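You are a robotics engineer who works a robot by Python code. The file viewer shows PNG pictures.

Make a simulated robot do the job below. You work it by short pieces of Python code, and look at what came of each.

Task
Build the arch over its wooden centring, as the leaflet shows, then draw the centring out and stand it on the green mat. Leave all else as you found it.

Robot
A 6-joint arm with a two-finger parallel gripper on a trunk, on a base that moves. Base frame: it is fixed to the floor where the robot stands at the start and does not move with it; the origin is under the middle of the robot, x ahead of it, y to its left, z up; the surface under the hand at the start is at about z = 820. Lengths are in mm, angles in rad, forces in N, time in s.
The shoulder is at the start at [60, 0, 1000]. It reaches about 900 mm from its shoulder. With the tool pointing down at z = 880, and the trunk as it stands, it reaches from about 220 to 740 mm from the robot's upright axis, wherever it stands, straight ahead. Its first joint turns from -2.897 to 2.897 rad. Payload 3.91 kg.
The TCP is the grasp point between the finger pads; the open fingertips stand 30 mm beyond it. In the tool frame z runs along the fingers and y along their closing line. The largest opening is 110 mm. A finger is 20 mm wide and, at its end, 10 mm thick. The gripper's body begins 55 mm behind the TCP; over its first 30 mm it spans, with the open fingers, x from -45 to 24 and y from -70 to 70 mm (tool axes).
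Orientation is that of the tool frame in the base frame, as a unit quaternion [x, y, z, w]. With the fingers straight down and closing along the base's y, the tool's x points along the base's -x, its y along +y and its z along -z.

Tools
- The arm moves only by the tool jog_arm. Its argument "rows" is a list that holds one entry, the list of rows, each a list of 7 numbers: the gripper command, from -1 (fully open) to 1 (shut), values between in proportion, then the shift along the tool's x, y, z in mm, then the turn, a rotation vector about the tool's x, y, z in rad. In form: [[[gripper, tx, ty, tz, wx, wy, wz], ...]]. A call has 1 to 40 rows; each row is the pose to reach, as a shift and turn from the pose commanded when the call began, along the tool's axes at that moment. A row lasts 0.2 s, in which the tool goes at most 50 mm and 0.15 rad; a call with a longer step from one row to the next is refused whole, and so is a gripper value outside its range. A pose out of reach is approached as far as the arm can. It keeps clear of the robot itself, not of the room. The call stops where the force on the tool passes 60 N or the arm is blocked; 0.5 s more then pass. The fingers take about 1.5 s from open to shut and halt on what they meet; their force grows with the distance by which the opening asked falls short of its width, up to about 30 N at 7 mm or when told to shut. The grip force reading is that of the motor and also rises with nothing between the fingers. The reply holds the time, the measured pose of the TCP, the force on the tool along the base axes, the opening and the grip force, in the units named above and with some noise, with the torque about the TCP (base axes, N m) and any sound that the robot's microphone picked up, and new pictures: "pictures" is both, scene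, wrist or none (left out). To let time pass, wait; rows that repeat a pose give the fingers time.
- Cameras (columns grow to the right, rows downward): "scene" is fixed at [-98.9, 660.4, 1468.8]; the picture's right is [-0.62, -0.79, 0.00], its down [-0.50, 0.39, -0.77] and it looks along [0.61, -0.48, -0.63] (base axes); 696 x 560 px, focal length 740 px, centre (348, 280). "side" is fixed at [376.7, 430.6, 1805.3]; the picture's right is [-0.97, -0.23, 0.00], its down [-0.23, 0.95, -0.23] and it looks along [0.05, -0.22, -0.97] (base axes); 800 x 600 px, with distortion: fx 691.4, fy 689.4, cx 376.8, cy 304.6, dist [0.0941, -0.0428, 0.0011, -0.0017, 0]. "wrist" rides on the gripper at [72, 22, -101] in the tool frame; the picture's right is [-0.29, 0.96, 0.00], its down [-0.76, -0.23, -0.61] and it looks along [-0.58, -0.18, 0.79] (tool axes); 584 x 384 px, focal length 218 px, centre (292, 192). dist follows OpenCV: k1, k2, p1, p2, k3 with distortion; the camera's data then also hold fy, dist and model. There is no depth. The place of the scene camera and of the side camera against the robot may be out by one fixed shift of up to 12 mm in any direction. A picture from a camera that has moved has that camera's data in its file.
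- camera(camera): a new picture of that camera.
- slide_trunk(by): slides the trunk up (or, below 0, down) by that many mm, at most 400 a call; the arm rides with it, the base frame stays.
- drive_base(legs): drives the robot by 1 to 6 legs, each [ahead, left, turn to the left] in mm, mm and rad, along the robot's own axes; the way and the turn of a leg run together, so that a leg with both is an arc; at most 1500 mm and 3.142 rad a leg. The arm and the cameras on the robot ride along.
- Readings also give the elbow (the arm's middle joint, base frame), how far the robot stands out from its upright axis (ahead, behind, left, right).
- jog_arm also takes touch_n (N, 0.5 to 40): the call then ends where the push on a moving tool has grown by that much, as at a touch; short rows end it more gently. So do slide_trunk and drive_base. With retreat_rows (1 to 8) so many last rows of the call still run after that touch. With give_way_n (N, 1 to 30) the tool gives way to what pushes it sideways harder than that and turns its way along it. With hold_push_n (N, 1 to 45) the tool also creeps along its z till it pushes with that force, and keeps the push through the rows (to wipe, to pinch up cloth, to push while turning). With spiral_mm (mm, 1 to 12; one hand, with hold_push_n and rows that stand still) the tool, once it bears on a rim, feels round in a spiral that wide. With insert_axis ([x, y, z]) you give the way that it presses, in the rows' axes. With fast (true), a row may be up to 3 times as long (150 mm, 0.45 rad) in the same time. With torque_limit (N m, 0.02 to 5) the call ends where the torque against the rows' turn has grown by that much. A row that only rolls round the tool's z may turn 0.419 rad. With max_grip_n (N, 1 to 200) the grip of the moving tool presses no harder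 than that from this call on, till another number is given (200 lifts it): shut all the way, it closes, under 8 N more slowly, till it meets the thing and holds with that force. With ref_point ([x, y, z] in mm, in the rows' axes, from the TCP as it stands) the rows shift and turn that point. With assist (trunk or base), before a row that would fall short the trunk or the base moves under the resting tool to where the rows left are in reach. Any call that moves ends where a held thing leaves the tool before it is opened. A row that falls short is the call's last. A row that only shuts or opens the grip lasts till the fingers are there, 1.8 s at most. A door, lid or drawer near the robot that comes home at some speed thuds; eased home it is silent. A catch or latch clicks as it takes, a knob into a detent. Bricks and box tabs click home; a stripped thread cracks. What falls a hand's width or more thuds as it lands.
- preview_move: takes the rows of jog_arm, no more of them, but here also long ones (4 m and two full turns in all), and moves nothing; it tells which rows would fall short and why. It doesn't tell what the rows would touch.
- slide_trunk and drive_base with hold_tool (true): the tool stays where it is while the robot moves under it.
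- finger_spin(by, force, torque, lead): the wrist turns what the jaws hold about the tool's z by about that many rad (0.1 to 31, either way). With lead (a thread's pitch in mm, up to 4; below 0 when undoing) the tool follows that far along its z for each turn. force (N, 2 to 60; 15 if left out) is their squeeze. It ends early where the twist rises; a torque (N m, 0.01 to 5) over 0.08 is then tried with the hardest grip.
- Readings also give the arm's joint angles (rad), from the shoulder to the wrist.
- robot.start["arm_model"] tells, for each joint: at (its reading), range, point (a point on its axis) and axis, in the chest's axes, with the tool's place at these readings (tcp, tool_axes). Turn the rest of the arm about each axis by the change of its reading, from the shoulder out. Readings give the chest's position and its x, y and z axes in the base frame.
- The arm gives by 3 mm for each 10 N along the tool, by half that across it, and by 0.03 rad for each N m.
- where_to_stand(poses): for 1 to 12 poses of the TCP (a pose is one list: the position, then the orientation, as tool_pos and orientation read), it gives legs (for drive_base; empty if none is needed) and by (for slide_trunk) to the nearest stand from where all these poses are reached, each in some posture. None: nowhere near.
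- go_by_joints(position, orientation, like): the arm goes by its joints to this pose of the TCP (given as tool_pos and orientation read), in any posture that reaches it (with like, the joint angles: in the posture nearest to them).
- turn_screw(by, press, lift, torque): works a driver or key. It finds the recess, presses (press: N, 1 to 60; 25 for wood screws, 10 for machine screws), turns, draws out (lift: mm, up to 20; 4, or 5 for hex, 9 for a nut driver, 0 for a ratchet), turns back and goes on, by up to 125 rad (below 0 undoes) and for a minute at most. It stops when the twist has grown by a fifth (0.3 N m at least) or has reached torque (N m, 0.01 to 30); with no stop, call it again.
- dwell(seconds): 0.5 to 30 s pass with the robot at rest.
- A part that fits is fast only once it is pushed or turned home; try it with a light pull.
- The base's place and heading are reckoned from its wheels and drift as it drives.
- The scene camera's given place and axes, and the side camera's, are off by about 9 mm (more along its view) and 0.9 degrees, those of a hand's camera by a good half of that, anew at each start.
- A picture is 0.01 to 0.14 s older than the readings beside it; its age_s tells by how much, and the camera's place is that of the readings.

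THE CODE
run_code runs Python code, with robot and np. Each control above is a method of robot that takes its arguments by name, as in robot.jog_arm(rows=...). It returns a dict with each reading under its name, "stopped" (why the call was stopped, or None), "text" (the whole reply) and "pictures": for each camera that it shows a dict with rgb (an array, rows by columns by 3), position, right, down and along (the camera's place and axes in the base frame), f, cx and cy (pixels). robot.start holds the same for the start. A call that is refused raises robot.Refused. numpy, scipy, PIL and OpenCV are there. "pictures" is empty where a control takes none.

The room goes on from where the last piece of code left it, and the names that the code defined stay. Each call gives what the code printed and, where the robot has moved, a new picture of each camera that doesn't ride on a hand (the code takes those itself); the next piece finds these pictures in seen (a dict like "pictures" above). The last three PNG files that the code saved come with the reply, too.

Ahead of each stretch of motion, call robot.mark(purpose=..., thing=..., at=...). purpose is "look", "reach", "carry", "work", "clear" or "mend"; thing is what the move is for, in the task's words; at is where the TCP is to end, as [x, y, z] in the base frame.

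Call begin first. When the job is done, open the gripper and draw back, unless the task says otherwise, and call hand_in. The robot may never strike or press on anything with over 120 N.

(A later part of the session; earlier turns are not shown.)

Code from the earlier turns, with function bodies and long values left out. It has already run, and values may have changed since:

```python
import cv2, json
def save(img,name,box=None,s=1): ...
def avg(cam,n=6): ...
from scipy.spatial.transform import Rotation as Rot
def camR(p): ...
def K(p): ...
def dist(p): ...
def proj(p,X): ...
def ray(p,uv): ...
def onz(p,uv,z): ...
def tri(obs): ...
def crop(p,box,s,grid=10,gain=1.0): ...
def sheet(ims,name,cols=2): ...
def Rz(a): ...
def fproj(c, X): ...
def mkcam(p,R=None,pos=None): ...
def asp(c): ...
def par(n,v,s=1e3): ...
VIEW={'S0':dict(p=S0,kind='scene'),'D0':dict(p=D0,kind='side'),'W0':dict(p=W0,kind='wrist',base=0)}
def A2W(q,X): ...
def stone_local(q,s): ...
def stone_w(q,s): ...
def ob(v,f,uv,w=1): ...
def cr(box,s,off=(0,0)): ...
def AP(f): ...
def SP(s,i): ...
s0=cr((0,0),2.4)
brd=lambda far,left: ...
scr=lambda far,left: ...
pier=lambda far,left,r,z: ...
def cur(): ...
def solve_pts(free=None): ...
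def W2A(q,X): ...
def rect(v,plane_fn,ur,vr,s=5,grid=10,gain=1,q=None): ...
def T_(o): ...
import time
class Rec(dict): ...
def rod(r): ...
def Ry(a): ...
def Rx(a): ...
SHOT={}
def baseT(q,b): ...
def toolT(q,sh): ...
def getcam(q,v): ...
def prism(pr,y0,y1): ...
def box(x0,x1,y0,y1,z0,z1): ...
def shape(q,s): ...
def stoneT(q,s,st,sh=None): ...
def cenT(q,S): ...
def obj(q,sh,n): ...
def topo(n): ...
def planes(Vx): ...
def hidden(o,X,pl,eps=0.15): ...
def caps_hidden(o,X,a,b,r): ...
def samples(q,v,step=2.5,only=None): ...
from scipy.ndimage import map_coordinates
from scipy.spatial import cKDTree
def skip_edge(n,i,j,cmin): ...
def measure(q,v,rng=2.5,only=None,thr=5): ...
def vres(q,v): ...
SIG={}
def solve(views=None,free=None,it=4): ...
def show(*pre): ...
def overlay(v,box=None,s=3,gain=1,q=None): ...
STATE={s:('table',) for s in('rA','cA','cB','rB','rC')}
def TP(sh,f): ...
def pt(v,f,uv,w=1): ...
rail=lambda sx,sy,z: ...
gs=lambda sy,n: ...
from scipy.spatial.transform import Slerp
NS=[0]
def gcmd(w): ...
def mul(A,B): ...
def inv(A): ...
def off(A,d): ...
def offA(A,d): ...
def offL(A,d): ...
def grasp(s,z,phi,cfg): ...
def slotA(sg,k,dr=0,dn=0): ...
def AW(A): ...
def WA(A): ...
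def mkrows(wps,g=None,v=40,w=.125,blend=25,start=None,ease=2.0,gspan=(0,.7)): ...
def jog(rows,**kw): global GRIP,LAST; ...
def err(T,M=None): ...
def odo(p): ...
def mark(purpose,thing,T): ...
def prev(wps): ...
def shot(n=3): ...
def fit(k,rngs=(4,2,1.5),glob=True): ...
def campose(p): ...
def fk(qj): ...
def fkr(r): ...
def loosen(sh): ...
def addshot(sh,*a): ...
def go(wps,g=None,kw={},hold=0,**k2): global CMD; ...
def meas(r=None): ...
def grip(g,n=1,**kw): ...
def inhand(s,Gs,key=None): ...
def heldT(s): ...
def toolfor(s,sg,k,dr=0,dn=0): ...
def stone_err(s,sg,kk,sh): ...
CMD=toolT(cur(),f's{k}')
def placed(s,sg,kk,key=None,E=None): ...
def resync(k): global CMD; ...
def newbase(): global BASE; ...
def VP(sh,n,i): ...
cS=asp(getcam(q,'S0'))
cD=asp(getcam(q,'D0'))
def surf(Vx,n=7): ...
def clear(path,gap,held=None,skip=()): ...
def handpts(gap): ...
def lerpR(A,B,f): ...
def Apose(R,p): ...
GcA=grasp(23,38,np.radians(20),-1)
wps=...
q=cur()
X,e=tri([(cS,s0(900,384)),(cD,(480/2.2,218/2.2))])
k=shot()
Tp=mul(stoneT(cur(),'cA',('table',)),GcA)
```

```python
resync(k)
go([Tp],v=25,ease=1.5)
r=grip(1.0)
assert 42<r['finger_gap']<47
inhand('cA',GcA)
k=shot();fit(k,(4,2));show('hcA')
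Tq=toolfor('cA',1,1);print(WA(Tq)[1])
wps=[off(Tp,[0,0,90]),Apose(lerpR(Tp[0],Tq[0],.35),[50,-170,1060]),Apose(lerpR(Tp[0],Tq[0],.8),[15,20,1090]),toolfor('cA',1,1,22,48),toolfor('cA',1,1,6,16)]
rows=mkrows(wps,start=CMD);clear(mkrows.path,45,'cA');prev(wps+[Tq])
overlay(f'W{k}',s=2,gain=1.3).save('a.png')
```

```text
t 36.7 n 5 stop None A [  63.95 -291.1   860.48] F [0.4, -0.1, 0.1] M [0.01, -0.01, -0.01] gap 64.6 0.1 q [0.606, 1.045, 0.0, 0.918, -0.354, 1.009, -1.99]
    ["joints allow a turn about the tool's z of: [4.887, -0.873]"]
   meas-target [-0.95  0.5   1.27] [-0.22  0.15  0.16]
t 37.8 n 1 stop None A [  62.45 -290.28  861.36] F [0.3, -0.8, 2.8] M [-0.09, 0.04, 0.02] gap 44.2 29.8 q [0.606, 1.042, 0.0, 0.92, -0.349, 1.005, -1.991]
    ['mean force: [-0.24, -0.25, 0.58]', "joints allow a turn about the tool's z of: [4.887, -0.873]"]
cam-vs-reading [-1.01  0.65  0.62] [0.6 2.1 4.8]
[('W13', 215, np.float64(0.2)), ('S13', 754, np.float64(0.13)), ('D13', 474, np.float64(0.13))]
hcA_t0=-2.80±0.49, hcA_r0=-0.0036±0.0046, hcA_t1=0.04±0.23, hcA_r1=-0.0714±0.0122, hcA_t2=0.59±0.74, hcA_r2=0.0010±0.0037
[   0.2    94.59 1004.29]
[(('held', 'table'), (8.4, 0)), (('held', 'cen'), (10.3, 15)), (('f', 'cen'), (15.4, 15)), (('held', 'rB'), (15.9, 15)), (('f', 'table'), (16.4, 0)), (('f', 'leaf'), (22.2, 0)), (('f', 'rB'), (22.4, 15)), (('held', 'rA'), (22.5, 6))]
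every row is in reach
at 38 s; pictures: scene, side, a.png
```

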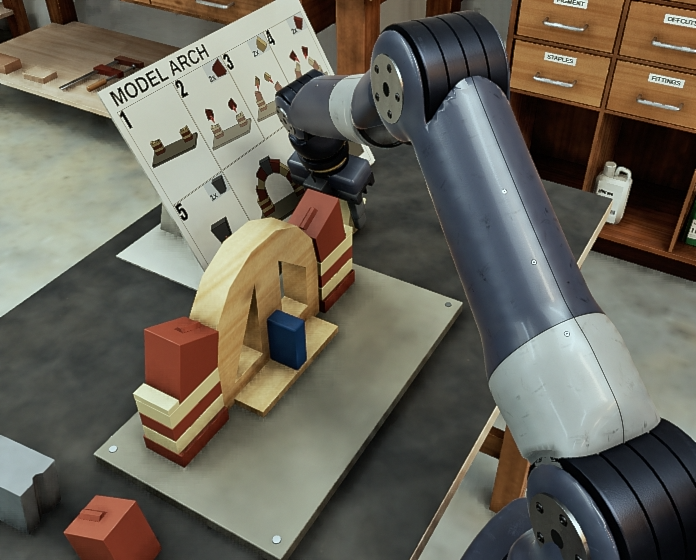

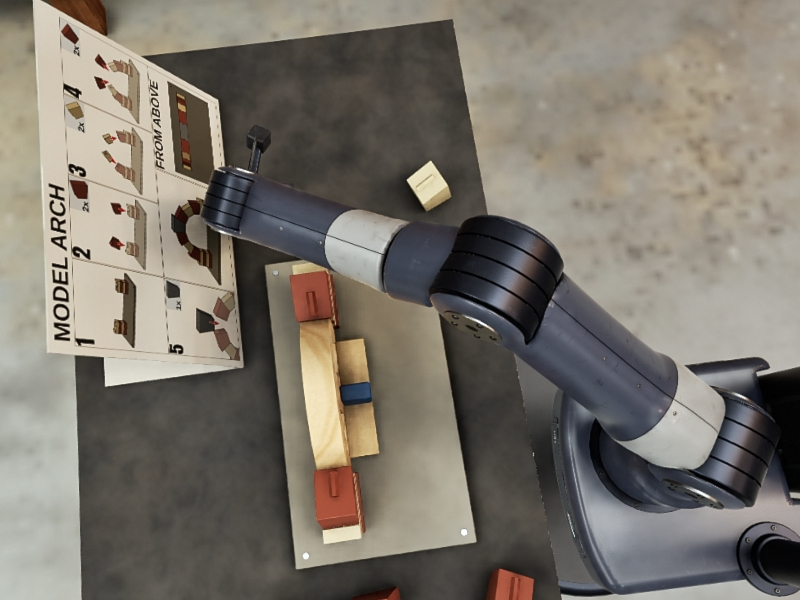

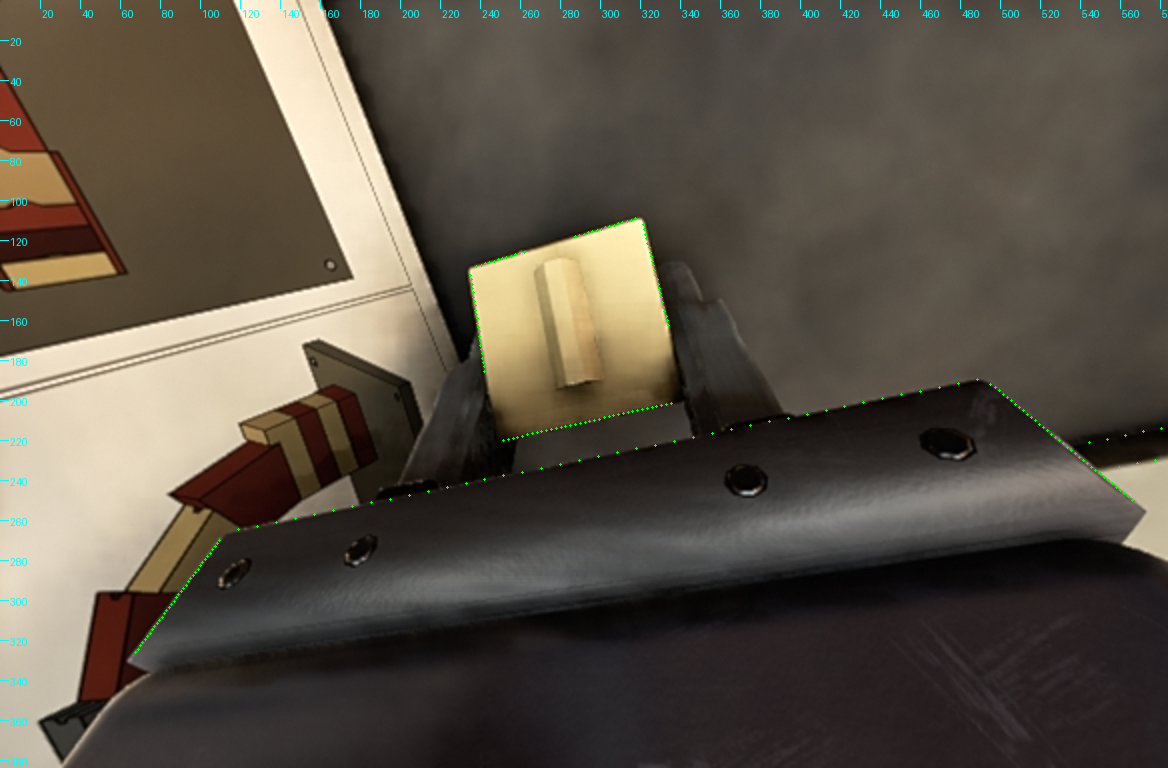

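```python
from scipy.ndimage import spline_filter
for c in('wrist','scene','side'): par('eb_'+c,0,1)
def measure(q,v,rng=2.5,only=None,thr=5):
    V=VIEW[v];img=V['p']['rgb'].astype(float);SM=samples(q,v);M=[]
    if 'lin' not in V: V['lin']=[spline_filter(img[:,:,k],3).astype(np.float32) for k in range(3)]
    alluv=np.concatenate([s[3] for s in SM]);allid=np.concatenate([[k]*len(s[3]) for k,s in enumerate(SM)]);tree=cKDTree(alluv)
    for k,(n,i,j,uv,nr,cmin) in enumerate(SM):
        if skip_edge(n,i,j,cmin) or (only and n not in only) or n in V.get('skip',()): continue
        keep=np.array([all(allid[m]==k for m in l) for l in tree.query_ball_point(uv,2.6)])
        uv,nr=uv[keep],nr[keep]
        if len(uv)<3: continue
        o=np.arange(-rng-1.75,rng+1.76,.25);tg=np.stack([nr[:,1],-nr[:,0]],1);prof=0
        for dt in(-1,0,1):
            Pn=uv[:,None]+o[None,:,None]*nr[:,None]+dt*tg[:,None]-.5
            prof=prof+np.stack([map_coordinates(V['lin'][c],[Pn[...,1],Pn[...,0]],order=3,prefilter=False,mode='nearest') for c in range(3)],-1)/3
        g=np.linalg.norm(prof[:,8:-4]-prof[:,4:-8],axis=2)/1.73;oc=o[6:-6]
        m=g.argmax(1);ok=(m>0)&(m<len(oc)-1)&(g.max(1)>thr);m=np.clip(m,1,len(oc)-2);ar=np.arange(len(m))
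        a,b,c=g[ar,m-1],g[ar,m],g[ar,m+1];d=oc[m]+.25*.5*(a-c)/np.minimum(a-2*b+c,-1e-6)
        if ok.sum()<3: continue
        Lm,Lp=prof[ar,m].mean(1),prof[ar,m+12].mean(1);con=(Lp-Lm)/(Lp+Lm+20)
        pt_=(uv+d[:,None]*nr)[ok];p=V['p']
        nn=cv2.undistortPoints(pt_.reshape(-1,1,2),K(p),dist(p)).reshape(-1,2)
        w=np.minimum(1,b[ok]/20)*min(1,np.sqrt(6/ok.sum()))
        M.append((n,i,j,np.c_[nn,np.ones(len(nn))],w,np.c_[(nr*con[:,None])[ok]/p['f'],np.zeros(len(nn))]))
    V['M']=[m for m in V.get('M',[]) if only and m[0] not in only]+M
def vres(q,v):
    V=VIEW[v];c=getcam(q,v);G={};r=[];eb=q['eb_'+V['kind']]
    for n,i,j,h,w,bn in V.get('M',[]):
        if n not in G: G[n]=(obj(q,V['shot'],n)-c['pos'])@c['R'].T
        a,b=G[n][i],G[n][j];l=np.array([a[1]*b[2]-a[2]*b[1],a[2]*b[0]-a[0]*b[2],a[0]*b[1]-a[1]*b[0]])
        r.append((h+eb*bn)@l/np.hypot(l[0],l[1])*c['f']*w/0.4)
    for f,uv,w in V.get('pts',[]): r.append((fproj(c,f(q))[0]-uv)*w/0.4)
    return np.concatenate(r) if r else np.zeros(0)
def inhand(s,Gs,key=None):
    key=key or 'h'+s;R,t=inv(Gs)
    for i in range(3): par(f'{key}_t{i}',0,[1.2,.4,1.2][i]);par(f'{key}_r{i}',0,[.005,.008,.005][i])
    STATE[s]=('hand',key,R,t)
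for v in VIEW: measure(cur(),v,1.5)
inhand('cA',GcA)
t0=time.time();solve(it=4);print(time.time()-t0)
show('eb','h','p','r_','c_','T','R','z','wrist','K')
```

```text
7.449895143508911
wrist_t0=-1.22±0.07, wrist_r0=-0.0019±0.0006, wrist_t1=4.02±0.36, wrist_r1=-0.0006±0.0007, wrist_t2=6.33±0.45, wrist_r2=0.0073±0.0004, psi=0.3681±0.0009, zb=836.79±0.65, T=44.66±0.06, Ri=100.19±0.13, Ro=175.65±0.15, zs=916.89±0.62, Rl=160.42±0.14, zl=925.24±0.62, zt=821.68±0.65, r_Ri=100.43±0.35, r_L=59.33±0.07, r_a=0.4426±0.0010, c_Ri=102.23±0.62, c_L=44.38±0.07, c_a=0.4339±0.0020, Ts=44.42±0.04, ph=18.80±0.09, c_yaw=0.0010±0.0003, c_x=-0.04±0.05, c_y=-0.04±0.05, hrA_t0=-0.37±0.17, hrA_r0=-0.0018±0.0033, hrA_t1=-0.06±0.15, hrA_r1=0.0031±0.0035, hrA_t2=0.47±0.60, hrA_r2=0.0004±0.0026, prA_t0=-0.68±0.19, prA_r0=-0.0064±0.0031, prA_t1=-0.08±0.30, prA_r1=0.0081±0.0047, prA_t2=1.03±0.64, prA_r2=0.0004±0.0020, K_x=442.39±2.76, K_y=660.36±1.40, K_yaw=0.4477±0.0016, K_w=22.25±3.00, K_h=75.17±0.18, K_a=0.2283±0.0019, hrB_t0=1.26±0.14, hrB_r0=-0.0017±0.0021, hrB_t1=0.13±0.09, hrB_r1=-0.0055±0.0022, hrB_t2=-0.32±0.60, hrB_r2=-0.0039±0.0016, prB_t0=0.13±0.23, prB_r0=-0.0037±0.0034, prB_t1=0.26±0.26, prB_r1=0.0040±0.0035, prB_t2=0.72±0.64, prB_r2=-0.0036±0.0035, hcA_t0=-0.54±0.31, hcA_r0=-0.0030±0.0041, hcA_t1=0.01±0.20, hcA_r1=-0.0109±0.0069, hcA_t2=1.17±0.62, hcA_r2=-0.0026±0.0032, eb_wrist=0.54±0.03, eb_scene=0.38±0.02, eb_side=0.20±0.03
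at 38 s; pictures: none, as the robot has not moved
```

```python
def fit(k,rngs=(4,2,1.5)):
    vs=[f'{c}{k}' for c in 'WSD'];keys=tuple(st[1]+'_' for st in STATE.values() if st[0]!='table' and st[1]+'_t0' not in SIG)+(f's{k}_',)
    for rng in rngs[:-1]:
        for v in vs: measure(cur(),v,rng if v[0]=='W' else min(rng,3))
        solve(vs,lambda n:n.startswith(keys),it=3)
    for v in vs: measure(cur(),v,rngs[-1])
    solve(it=2)
    print([(v,len(vres(cur(),v)),round(float(np.percentile(np.abs(vres(cur(),v)),80))*.4,2)) for v in vs])
Tq=toolfor('cA',1,1)
wps=[off(Tp,[0,0,90]),Apose(lerpR(Tp[0],Tq[0],.35),[50,-175,1066]),Apose(lerpR(Tp[0],Tq[0],.8),[15,20,1090]),toolfor('cA',1,1,22,48),toolfor('cA',1,1,6,16)]
mark('carry','first cream stone',Tq)
go(wps)
k=shot();fit(k);show('hcA',f's{k}');stone_err('cA',1,1,f's{k}')
sheet([overlay(f'W{k}',s=2,gain=1.3),overlay(f'S{k}',(60,220,352,412),s=4)],'a.png',1)
```

```text
t 42.2 n 17 stop None A [  -1.21   94.42 1021.89] F [0.0, 0.3, -0.4] M [0.0, 0.02, 0.02] gap 44.2 29.8 q [0.101, 0.391, 0.0, 1.459, 0.082, 1.3, -1.7]
    ["joints allow a turn about the tool's z of: [4.712, -1.222]"]
   meas-target [-1.27  1.62 -0.77] [-0.46 -0.14  0.01]
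cam-vs-reading [ 2.11 -0.61 -0.47] [ 1.6 -0.9  2.8]
[('W14', 466, 0.14), ('S14', 766, 0.13), ('D14', 381, 0.11)]
hcA_t0=-0.58±0.21, hcA_r0=-0.0032±0.0033, hcA_t1=0.02±0.15, hcA_r1=-0.0129±0.0041, hcA_t2=1.03±0.59, hcA_r2=-0.0019±0.0023, s14_t0=-0.96±0.24, s14_r0=-0.0024±0.0009, s14_t1=0.43±0.24, s14_r1=0.0003±0.0008, s14_t2=0.19±0.23, s14_r2=-0.0024±0.0008
cA in slot frame: radial,lateral,normal [ 7.77  2.09 14.84] at rib [ 7.77  2.07 14.67] rot deg [-0.13  0.48 -0.06]
at 42 s; pictures: scene, side, a.png
```

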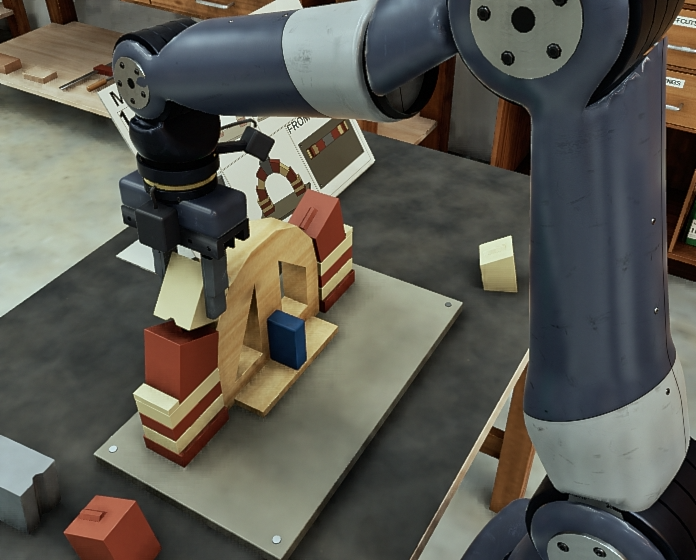

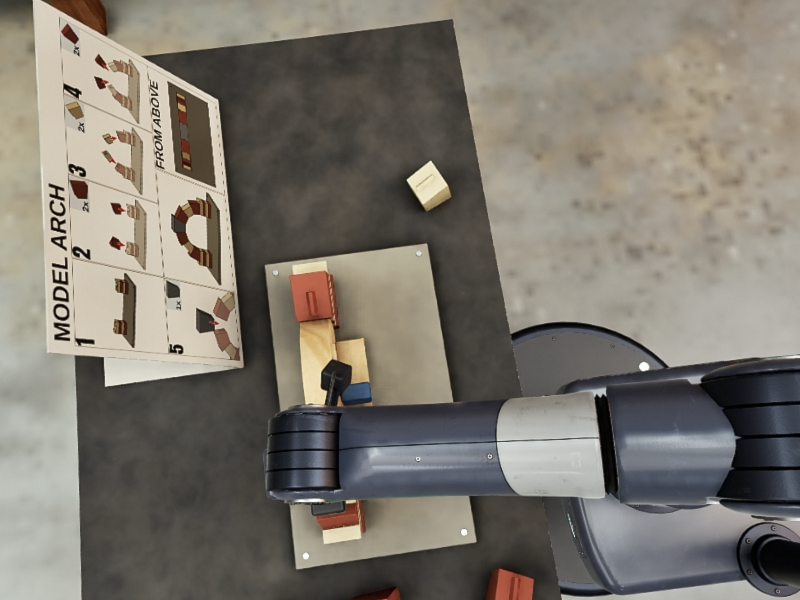

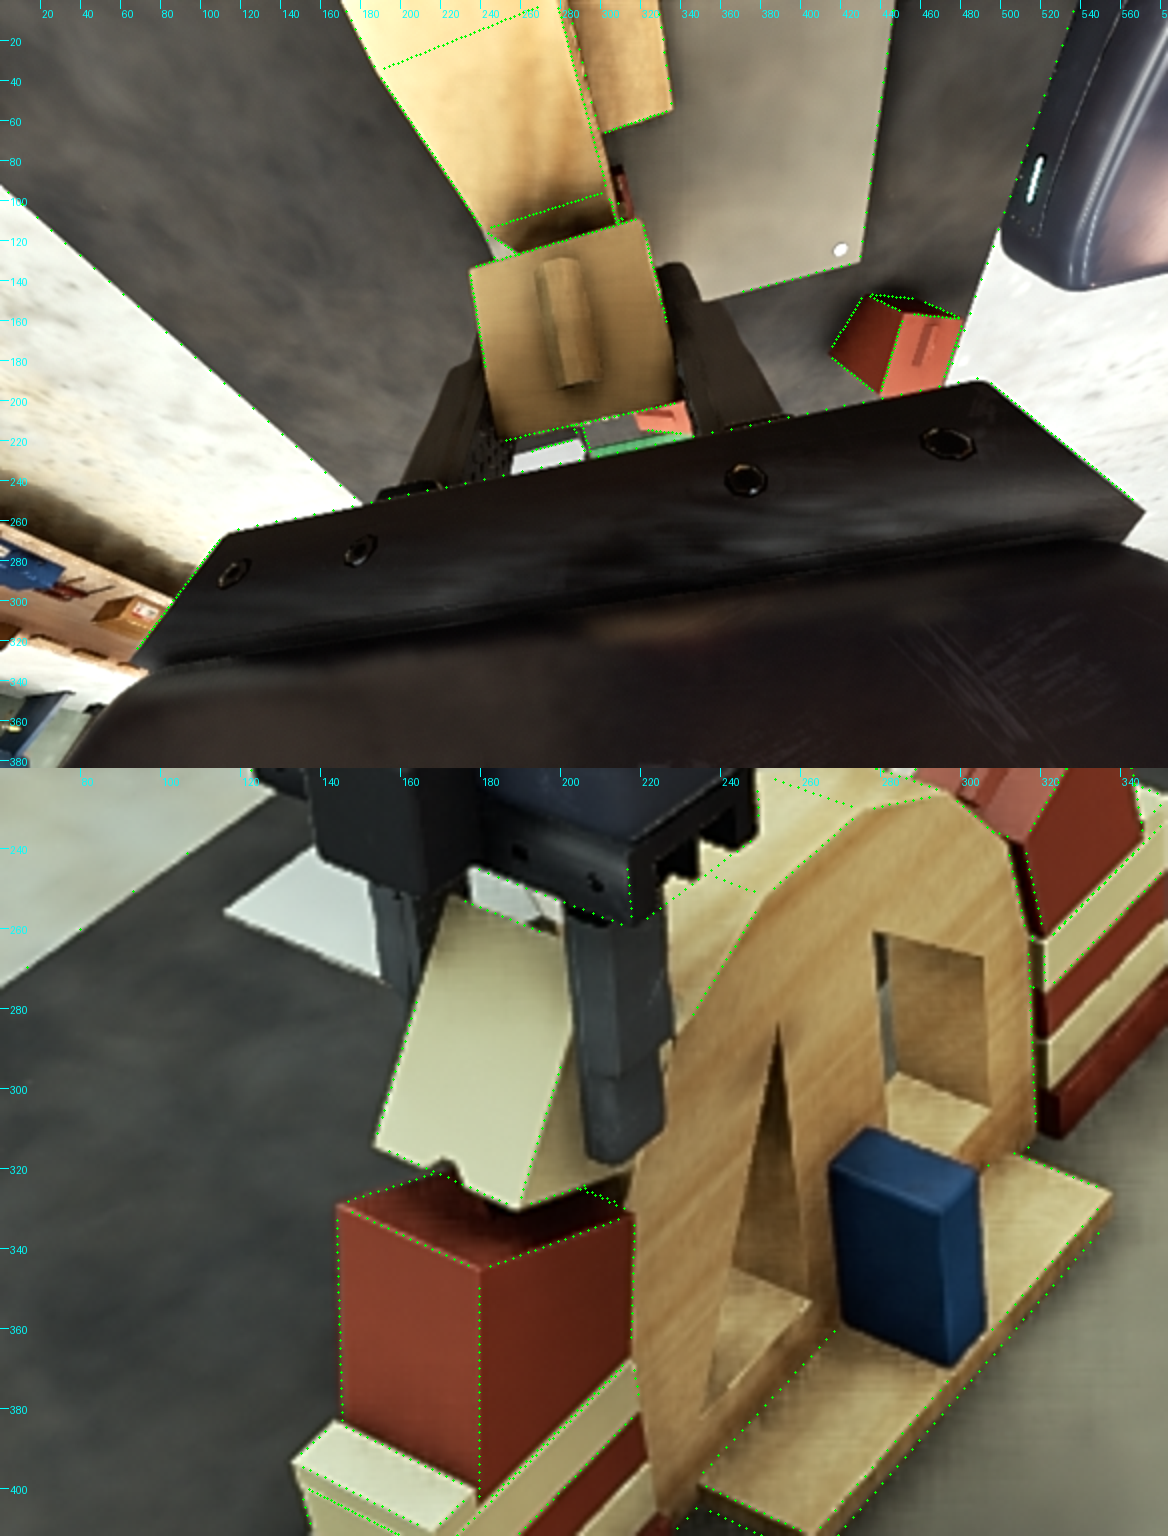

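```python
def resync(k,f=1.0):
    global CMD;M=toolT(cur(),f's{k}');CMD=(lerpR(CMD[0],M[0],f),CMD[1]+(M[1]-CMD[1])*f)
resync(k,.8)
go([toolfor('cA',1,1,2.5,6),toolfor('cA',1,1,0.4,0)],v=4,blend=2,ease=1,hold=2,kw=dict(touch_n=5))
k=shot();fit(k,(2.5,1.5));stone_err('cA',1,1,f's{k}');stone_err('rB',1,0,f's{k}')
crop(VIEW[f'S{k}']['p'],(120,250,266,410),7).save('a.png')
```

```text
t 44.0 n 8 stop None A [   1.17   93.27 1006.32] F [-0.9, -1.4, 2.2] M [0.03, 0.06, 0.06] gap 44.2 29.7 q [0.108, 0.421, 0.0, 1.471, 0.091, 1.267, -1.714]
    ['mean force: [-0.29, -0.54, 2.26]', "joints allow a turn about the tool's z of: [4.712, -1.222]"]
   meas-target [ 1.07 -1.47  0.75] [0.2  0.27 0.05]
cam-vs-reading [0.2  0.67 0.44] [3.4 3.  3. ]
[('W15', 438, 0.12), ('S15', 741, 0.12), ('D15', 377, 0.11)]
cA in slot frame: radial,lateral,normal [-0.42 -0.65  1.11] at rib [-0.42 -0.68  1.15] rot deg [ 0.23 -0.11 -0.1 ]
rB in slot frame: radial,lateral,normal [0.54 0.13 0.97] at rib [0.54 0.1  1.03] rot deg [-0.12 -0.15 -0.09]
at 44 s; pictures: scene, side, a.png
```

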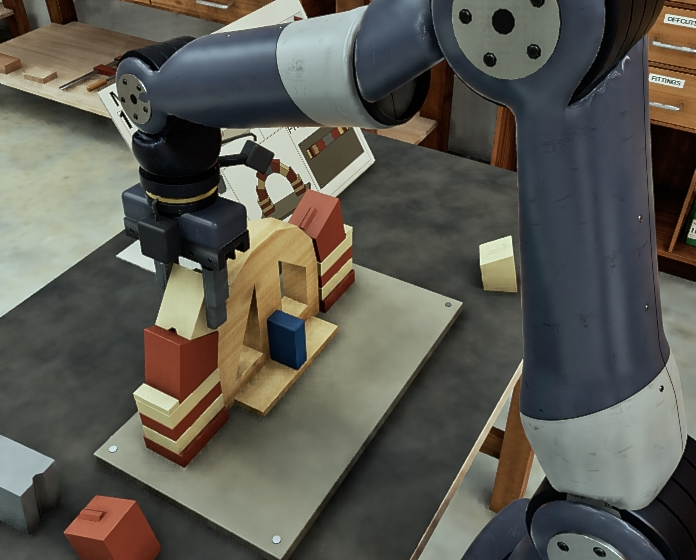

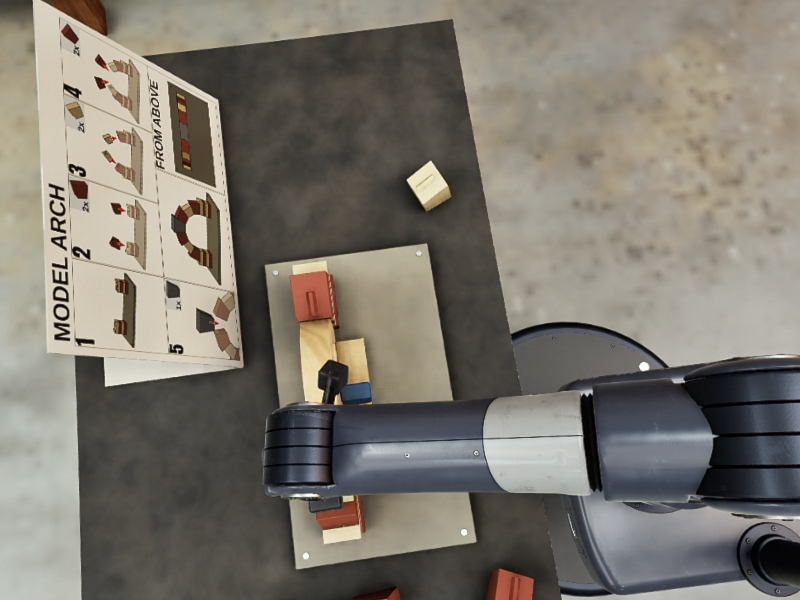

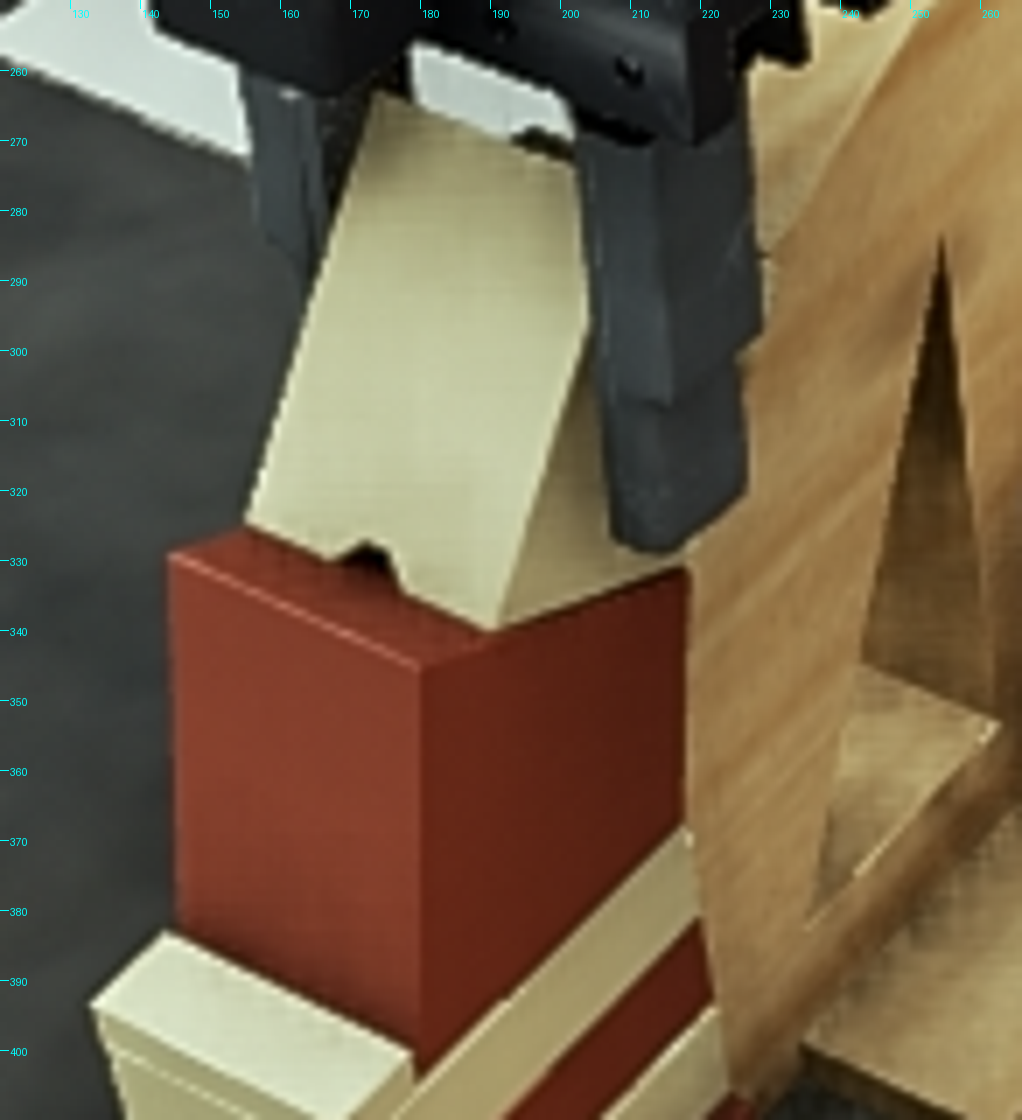

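```python
placed('cA',1,1)
GcB=grasp(23,38,np.radians(20),1);Tp=mul(stoneT(cur(),'cB',('table',)),GcB)
wps=[offL(CMD,[0,0,-72]),Apose(lerpR(CMD[0],Tp[0],.25),[-75,5,1070]),offL(Tp,[0,0,-110]),offL(Tp,[0,0,-65])]
rows=mkrows(wps,start=CMD);clear(mkrows.path+[Tp],70);prev(wps+[Tp])
```

```text
[(('f', 'table'), (6.4, 17)), (('f', 'cA'), (11.6, 2)), (('f', 'cB'), (12.8, 17)), (('f', 'rB'), (15.9, 0)), (('f', 'cen'), (17.0, 0))]
every row is in reach
at 44 s; pictures: scene, side
```

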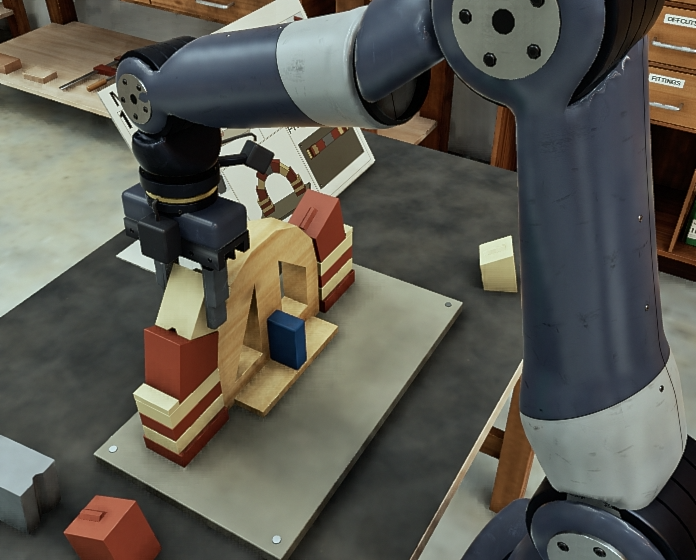

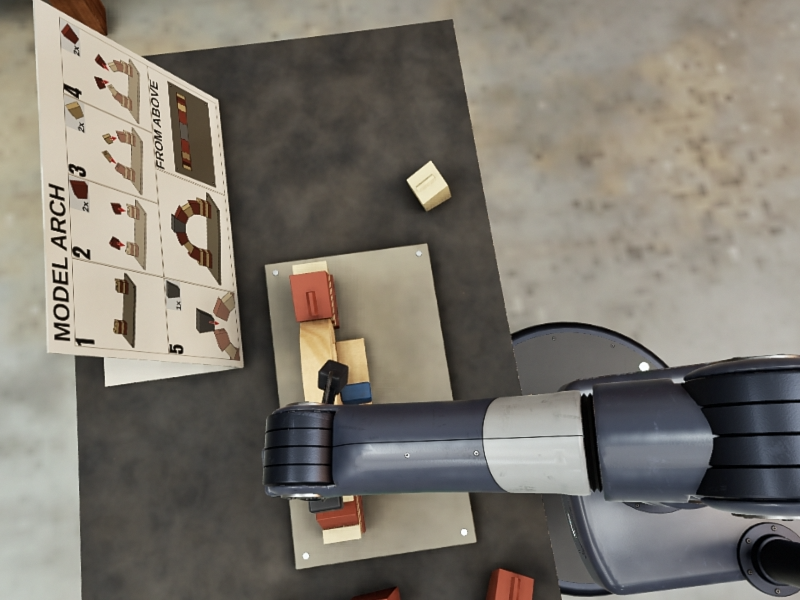

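```python
def dense(path,n=4):
    P_=[CMD]+list(path);return [(lerpR(a[0],b[0],f),a[1]+(b[1]-a[1])*f) for a,b in zip(P_,P_[1:]) for f in np.arange(1,n+1)/n]
wps=[offL(CMD,[0,0,-82]),Apose(lerpR(CMD[0],Tp[0],.25),[-75,5,1078]),offL(Tp,[0,0,-110]),offL(Tp,[0,0,-65])]
rows=mkrows(wps,start=CMD);clear(dense(mkrows.path),70)
mark('clear','first cream stone',wps[0])
grip(gcmd(70))
mark('reach','second cream stone',Tp)
go(wps)
k=shot();fit(k);show('cB',f's{k}');stone_err('cA',1,1,f's{k}')
sheet([overlay(f'W{k}',s=2,gain=1.3),overlay(f'S{k}',(60,230,352,422),s=4)],'a.png',1)
Tp=mul(stoneT(cur(),'cB',('table',)),GcB);print(err(offL(Tp,[0,0,-65]),toolT(cur(),f's{k}')))
```

```text
[(('f', 'cA'), (9.7, 10)), (('f', 'rB'), (12.5, 0)), (('f', 'cB'), (12.8, 67)), (('f', 'cen'), (17.0, 3))]
t 45.0 n 1 stop None A [  -0.46   93.55 1006.32] F [-0.3, 0.4, 0.5] M [-0.02, 0.03, -0.02] gap 69.3 0.1 q [0.112, 0.417, 0.0, 1.478, 0.096, 1.258, -1.719]
    ['mean force: [-0.3, -0.41, 0.65]', "joints allow a turn about the tool's z of: [4.712, -1.222]"]
t 49.6 n 17 stop None A [-209.6  -303.8   919.79] F [0.7, 0.1, 0.1] M [-0.01, -0.01, 0.0] gap 69.3 0.1 q [1.244, 0.674, 0.0, 1.41, 0.384, 1.129, -1.861]
    ["joints allow a turn about the tool's z of: [4.712, -1.047]"]
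   meas-target [ 0.73 -1.35 -0.84] [-0.02 -0.08  0.32]
cam-vs-reading [0.62 0.78 0.4 ] [-1.6 -3.8  2.9]
[('W16', 307, 0.12), ('S16', 876, 0.12), ('D16', 605, 0.11)]
cB_x=406.79±0.27, cB_y=37.41±0.28, cB_yaw=-2.3473±0.0020, s16_t0=0.35±0.33, s16_r0=0.0013±0.0007, s16_t1=-0.05±0.37, s16_r1=0.0005±0.0011, s16_t2=-0.26±0.31, s16_r2=-0.0000±0.0007
cA in slot frame: radial,lateral,normal [-0.67 -0.92  0.36] at rib [-0.68 -0.79  0.69] rot deg [-0.02 -0.96  0.37]
(array([ 1.23, -1.63, -1.14]), array([ 0.07, -0.08,  0.42]))
at 50 s; pictures: scene, side, a.png
```

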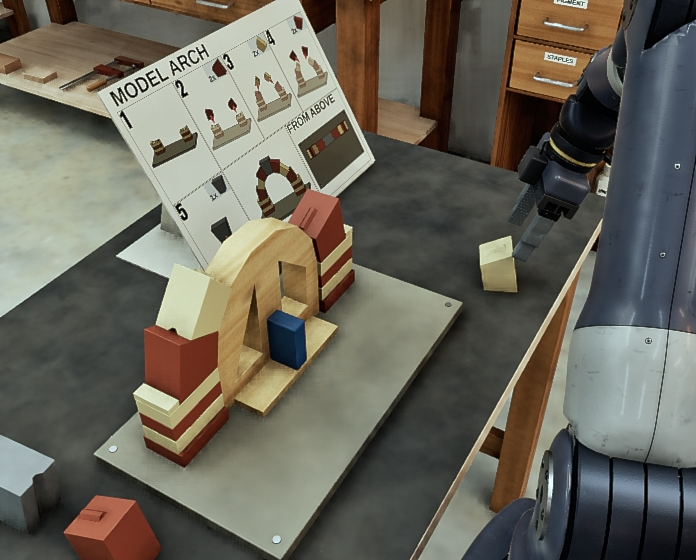

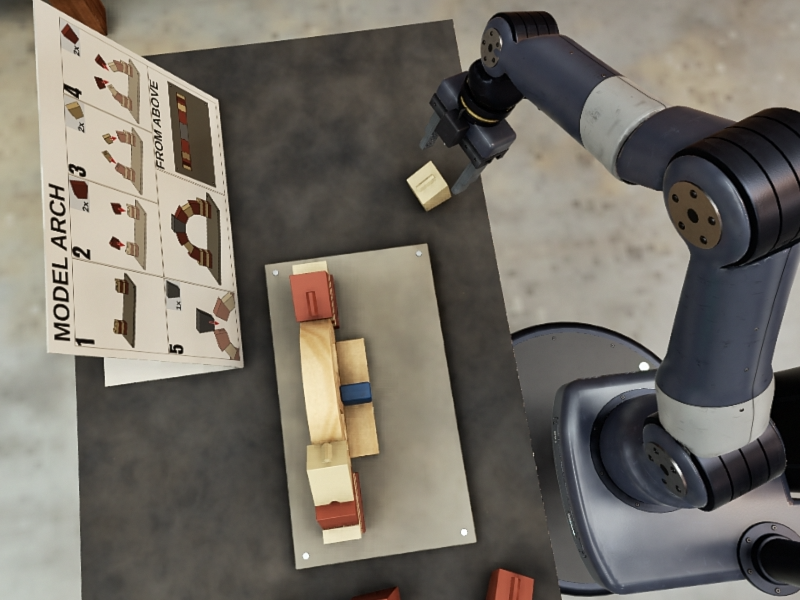

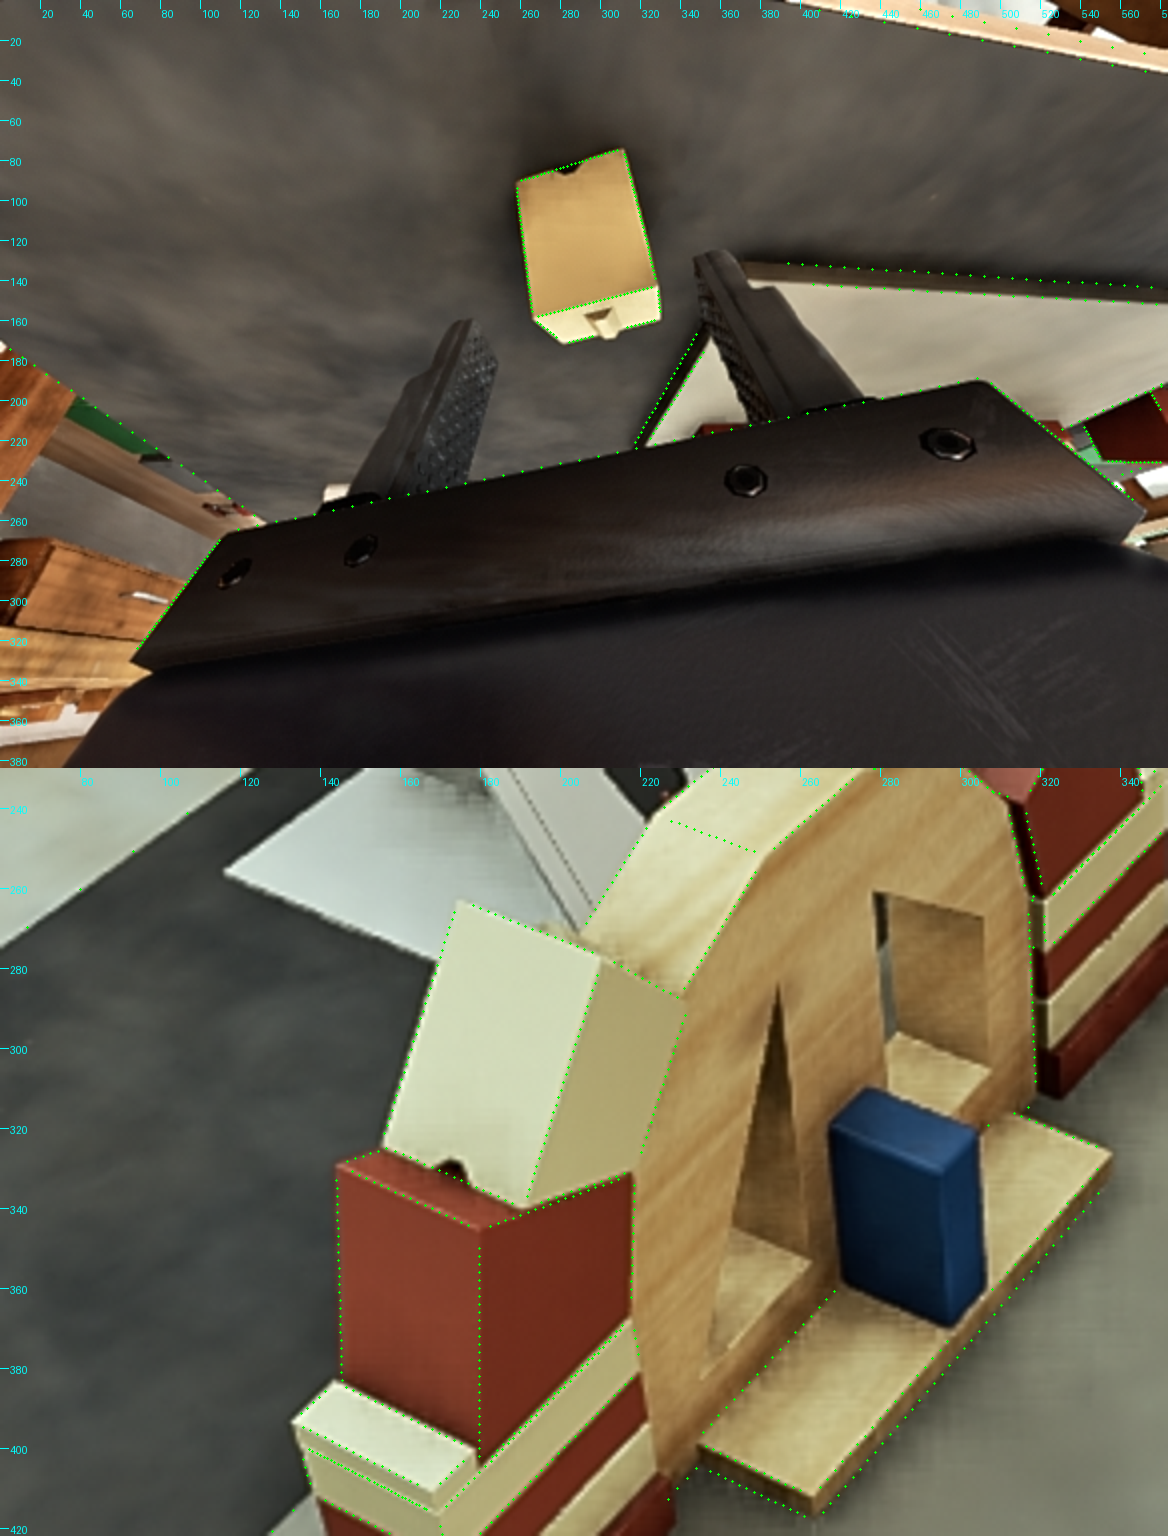

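```python
def clear(path,gap,held=None,skip=()):
    q=cur();sh=f's{NS[0]}';SHOT['tmp']=dict(SHOT[sh],state=dict(STATE))
    names=['board','table','pierL','pierR','lippL','lippR','cen','foot','handle','leaf']+[s for s in STATE if s!='cen']
    PL={n:planes(obj(q,'tmp',n)) for n in names if n!=held and n not in skip and (n not in STATE or STATE[n][0]!='hand')};H=handpts(gap);best={}
    if held:
        R,t=heldT(held);H['held']=surf(shape(q,held))@R.T+t
    for i,(R,t) in enumerate(path):
        for hn,Pp in H.items():
            X=Pp@R.T+t
            for n,(N,D) in PL.items():
                d=(X@N.T-D).max(1).min()
                if d<best.get((hn,n),(25,))[0]: best[(hn,n)]=(round(float(d),1),i)
    print(len(path),sorted(best.items(),key=lambda x:x[1]))
    return min([v[0] for kk,v in best.items() if kk[1]!='table']+[25])
resync(k,.5)
go([Tp],v=25,ease=1.5)
r=grip(1.0)
assert 42<r['finger_gap']<47
inhand('cB',GcB)
k=shot();fit(k,(4,2));show('hcB')
Tq=toolfor('cB',-1,1);print(WA(Tq)[1])
wps=[off(Tp,[0,0,80]),offA(toolfor('cB',-1,1,26,48),[-45,-35,-5]),toolfor('cB',-1,1,18,40),toolfor('cB',-1,1,6,16)]
rows=mkrows(wps,start=CMD);assert clear(dense(mkrows.path),45,'cB')>8
mark('carry','second cream stone',Tq)
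go(wps)
k=shot();fit(k);show('hcB',f's{k}');stone_err('cB',-1,1,f's{k}');stone_err('rA',-1,0,f's{k}')
sheet([overlay(f'W{k}',s=2,gain=1.3),overlay(f'S{k}',(160,100,452,292),s=4)],'a.png',1)
```

```text
t 51.0 n 5 stop None A [-190.59 -293.9   859.24] F [-0.2, -0.3, 0.2] M [-0.01, 0.0, -0.02] gap 69.3 0.1 q [1.199, 0.77, 0.0, 1.466, 0.426, 0.972, -1.881]
    ["joints allow a turn about the tool's z of: [4.887, -1.047]"]
   meas-target [-0.43 -0.68 -0.24] [ 0.14 -0.02  0.01]
t 52.2 n 1 stop None A [-190.51 -293.62  859.18] F [0.7, 0.8, 0.1] M [-0.03, -0.03, 0.01] gap 44.7 29.9 q [1.199, 0.77, 0.0, 1.466, 0.426, 0.974, -1.88]
    ['mean force: [0.02, -0.05, 0.25]', "joints allow a turn about the tool's z of: [4.887, -1.047]"]
cam-vs-reading [0.27 0.28 0.79] [ 0.7 -2.3  3.6]
[('W17', 231, 0.1), ('S17', 854, 0.12), ('D17', 572, 0.12)]
hcB_t0=0.35±0.16, hcB_r0=0.0003±0.0031, hcB_t1=0.24±0.16, hcB_r1=-0.0132±0.0037, hcB_t2=-0.49±0.49, hcB_r2=0.0016±0.0034
[   0.21  -94.8  1003.52]
64 [(('held', 'table'), (3.1, 0)), (('f', 'table'), (9.1, 0)), (('held', 'cen'), (10.4, 63)), (('f', 'rA'), (14.0, 45)), (('held', 'rA'), (14.0, 48)), (('f', 'cen'), (16.2, 63))]
t 56.6 n 16 stop None A [   1.11  -92.85 1019.47] F [-0.2, -0.4, -0.7] M [0.0, 0.0, -0.02] gap 44.7 29.8 q [0.433, 0.51, 0.0, 1.302, -0.079, 1.299, -1.983]
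    ["joints allow a turn about the tool's z of: [4.887, -0.873]"]
   meas-target [ 0.9   0.41 -1.07] [ 0.28  0.07 -0.13]
cam-vs-reading [1.11 0.33 0.71] [ 1.5 -2.   2.8]
[('W18', 369, 0.22), ('S18', 835, 0.12), ('D18', 386, 0.12)]
hcB_t0=0.37±0.13, hcB_r0=-0.0004±0.0025, hcB_t1=0.23±0.13, hcB_r1=-0.0126±0.0027, hcB_t2=-0.49±0.47, hcB_r2=0.0016±0.0026, s18_t0=-0.47±0.21, s18_r0=0.0007±0.0009, s18_t1=-0.10±0.21, s18_r1=0.0021±0.0008, s18_t2=-0.81±0.21, s18_r2=-0.0010±0.0010
cB in slot frame: radial,lateral,normal [ 4.52  0.28 14.62] at rib [ 4.52  0.24 14.48] rot deg [-0.28  0.4  -0.1 ]
rA in slot frame: radial,lateral,normal [ 0.42 -0.49  0.91] at rib [ 0.42 -0.48  0.88] rot deg [-0.16  0.1   0.04]
at 57 s; pictures: scene, side, a.png
```

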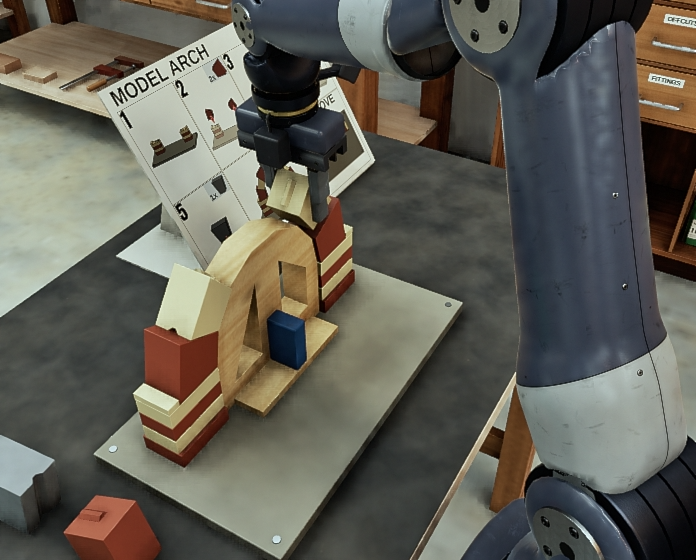

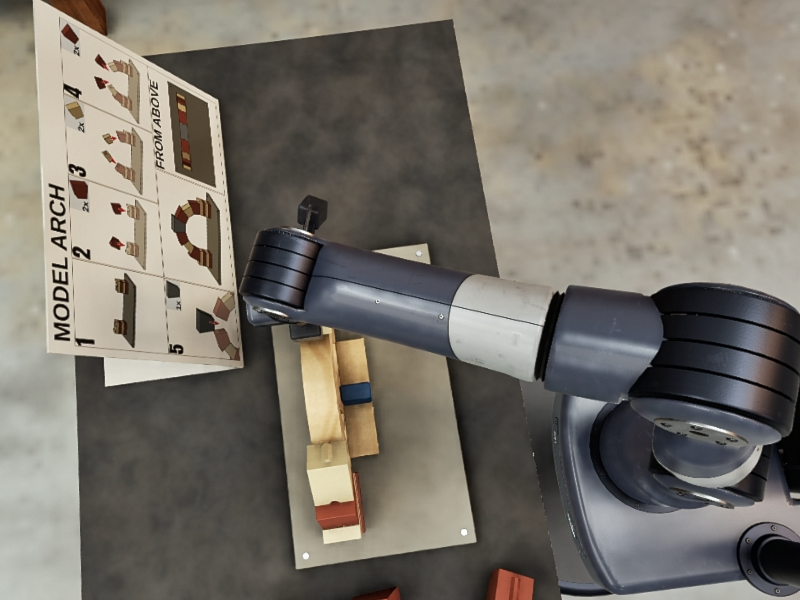

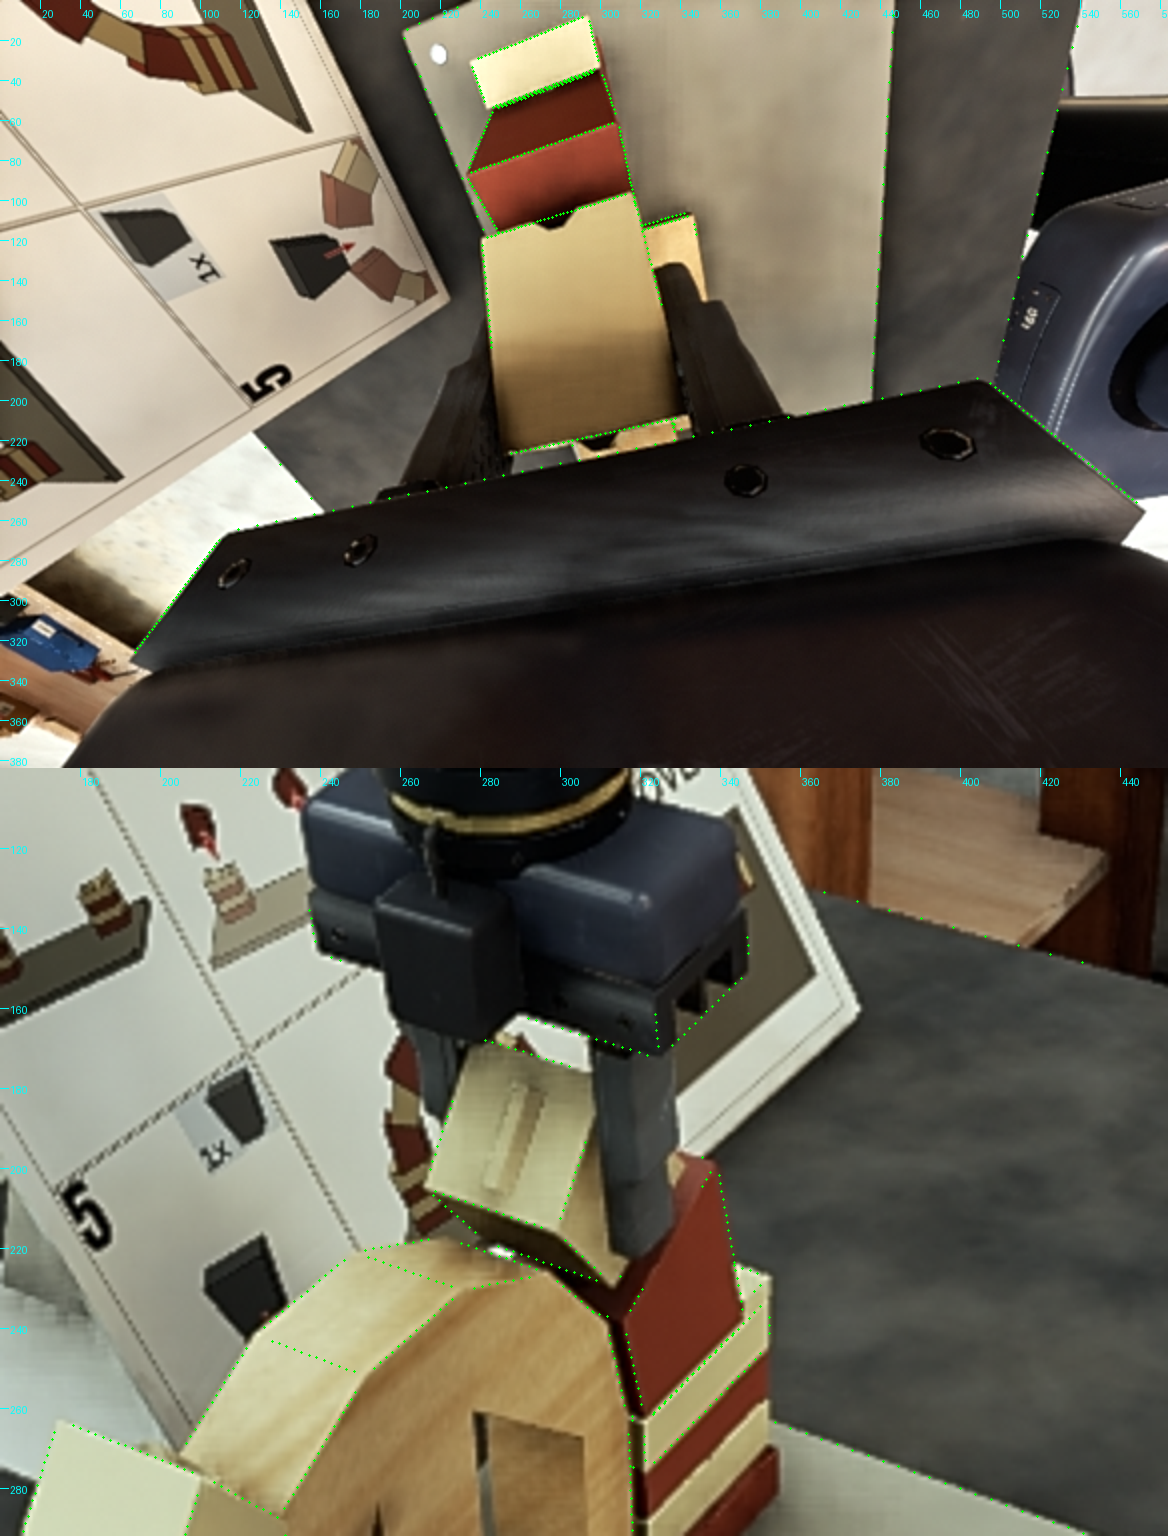

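```python
resync(k,.6)
go([offA(toolfor('cB',-1,1,2.5,6),[-.3,0,0]),offA(toolfor('cB',-1,1,0.5,0),[-.3,0,0])],v=4,blend=2,ease=1,hold=2,kw=dict(touch_n=5))
k=shot();fit(k,(2.5,1.5));stone_err('cB',-1,1,f's{k}');stone_err('cA',1,1,f's{k}')
sheet([overlay(f'W{k}',s=2,gain=1.3),crop(VIEW[f'S{k}']['p'],(230,170,376,266),8)],'a.png',1)
```

```text
t 58.1 n 7 stop None A [   0.65  -95.94 1004.63] F [-0.7, 0.8, 1.5] M [-0.03, 0.03, 0.03] gap 44.7 29.6 q [0.436, 0.524, 0.0, 1.328, -0.086, 1.253, -1.981]
    ['mean force: [-1.07, 0.27, 1.47]', "joints allow a turn about the tool's z of: [4.887, -0.873]"]
   meas-target [ 0.77 -0.73  0.92] [-0.15 -0.01 -0.13]
cam-vs-reading [0.82 0.7  0.34] [2.  0.2 4.2]
[('W19', 366, 0.16), ('S19', 797, 0.11), ('D19', 386, 0.12)]
cB in slot frame: radial,lateral,normal [1.41 0.27 0.87] at rib [1.41 0.22 0.9 ] rot deg [-0.06 -0.09 -0.15]
cA in slot frame: radial,lateral,normal [-0.69 -0.94  0.37] at rib [-0.7  -0.82  0.66] rot deg [-0.07 -0.84  0.36]
at 58 s; pictures: scene, side, a.png
```

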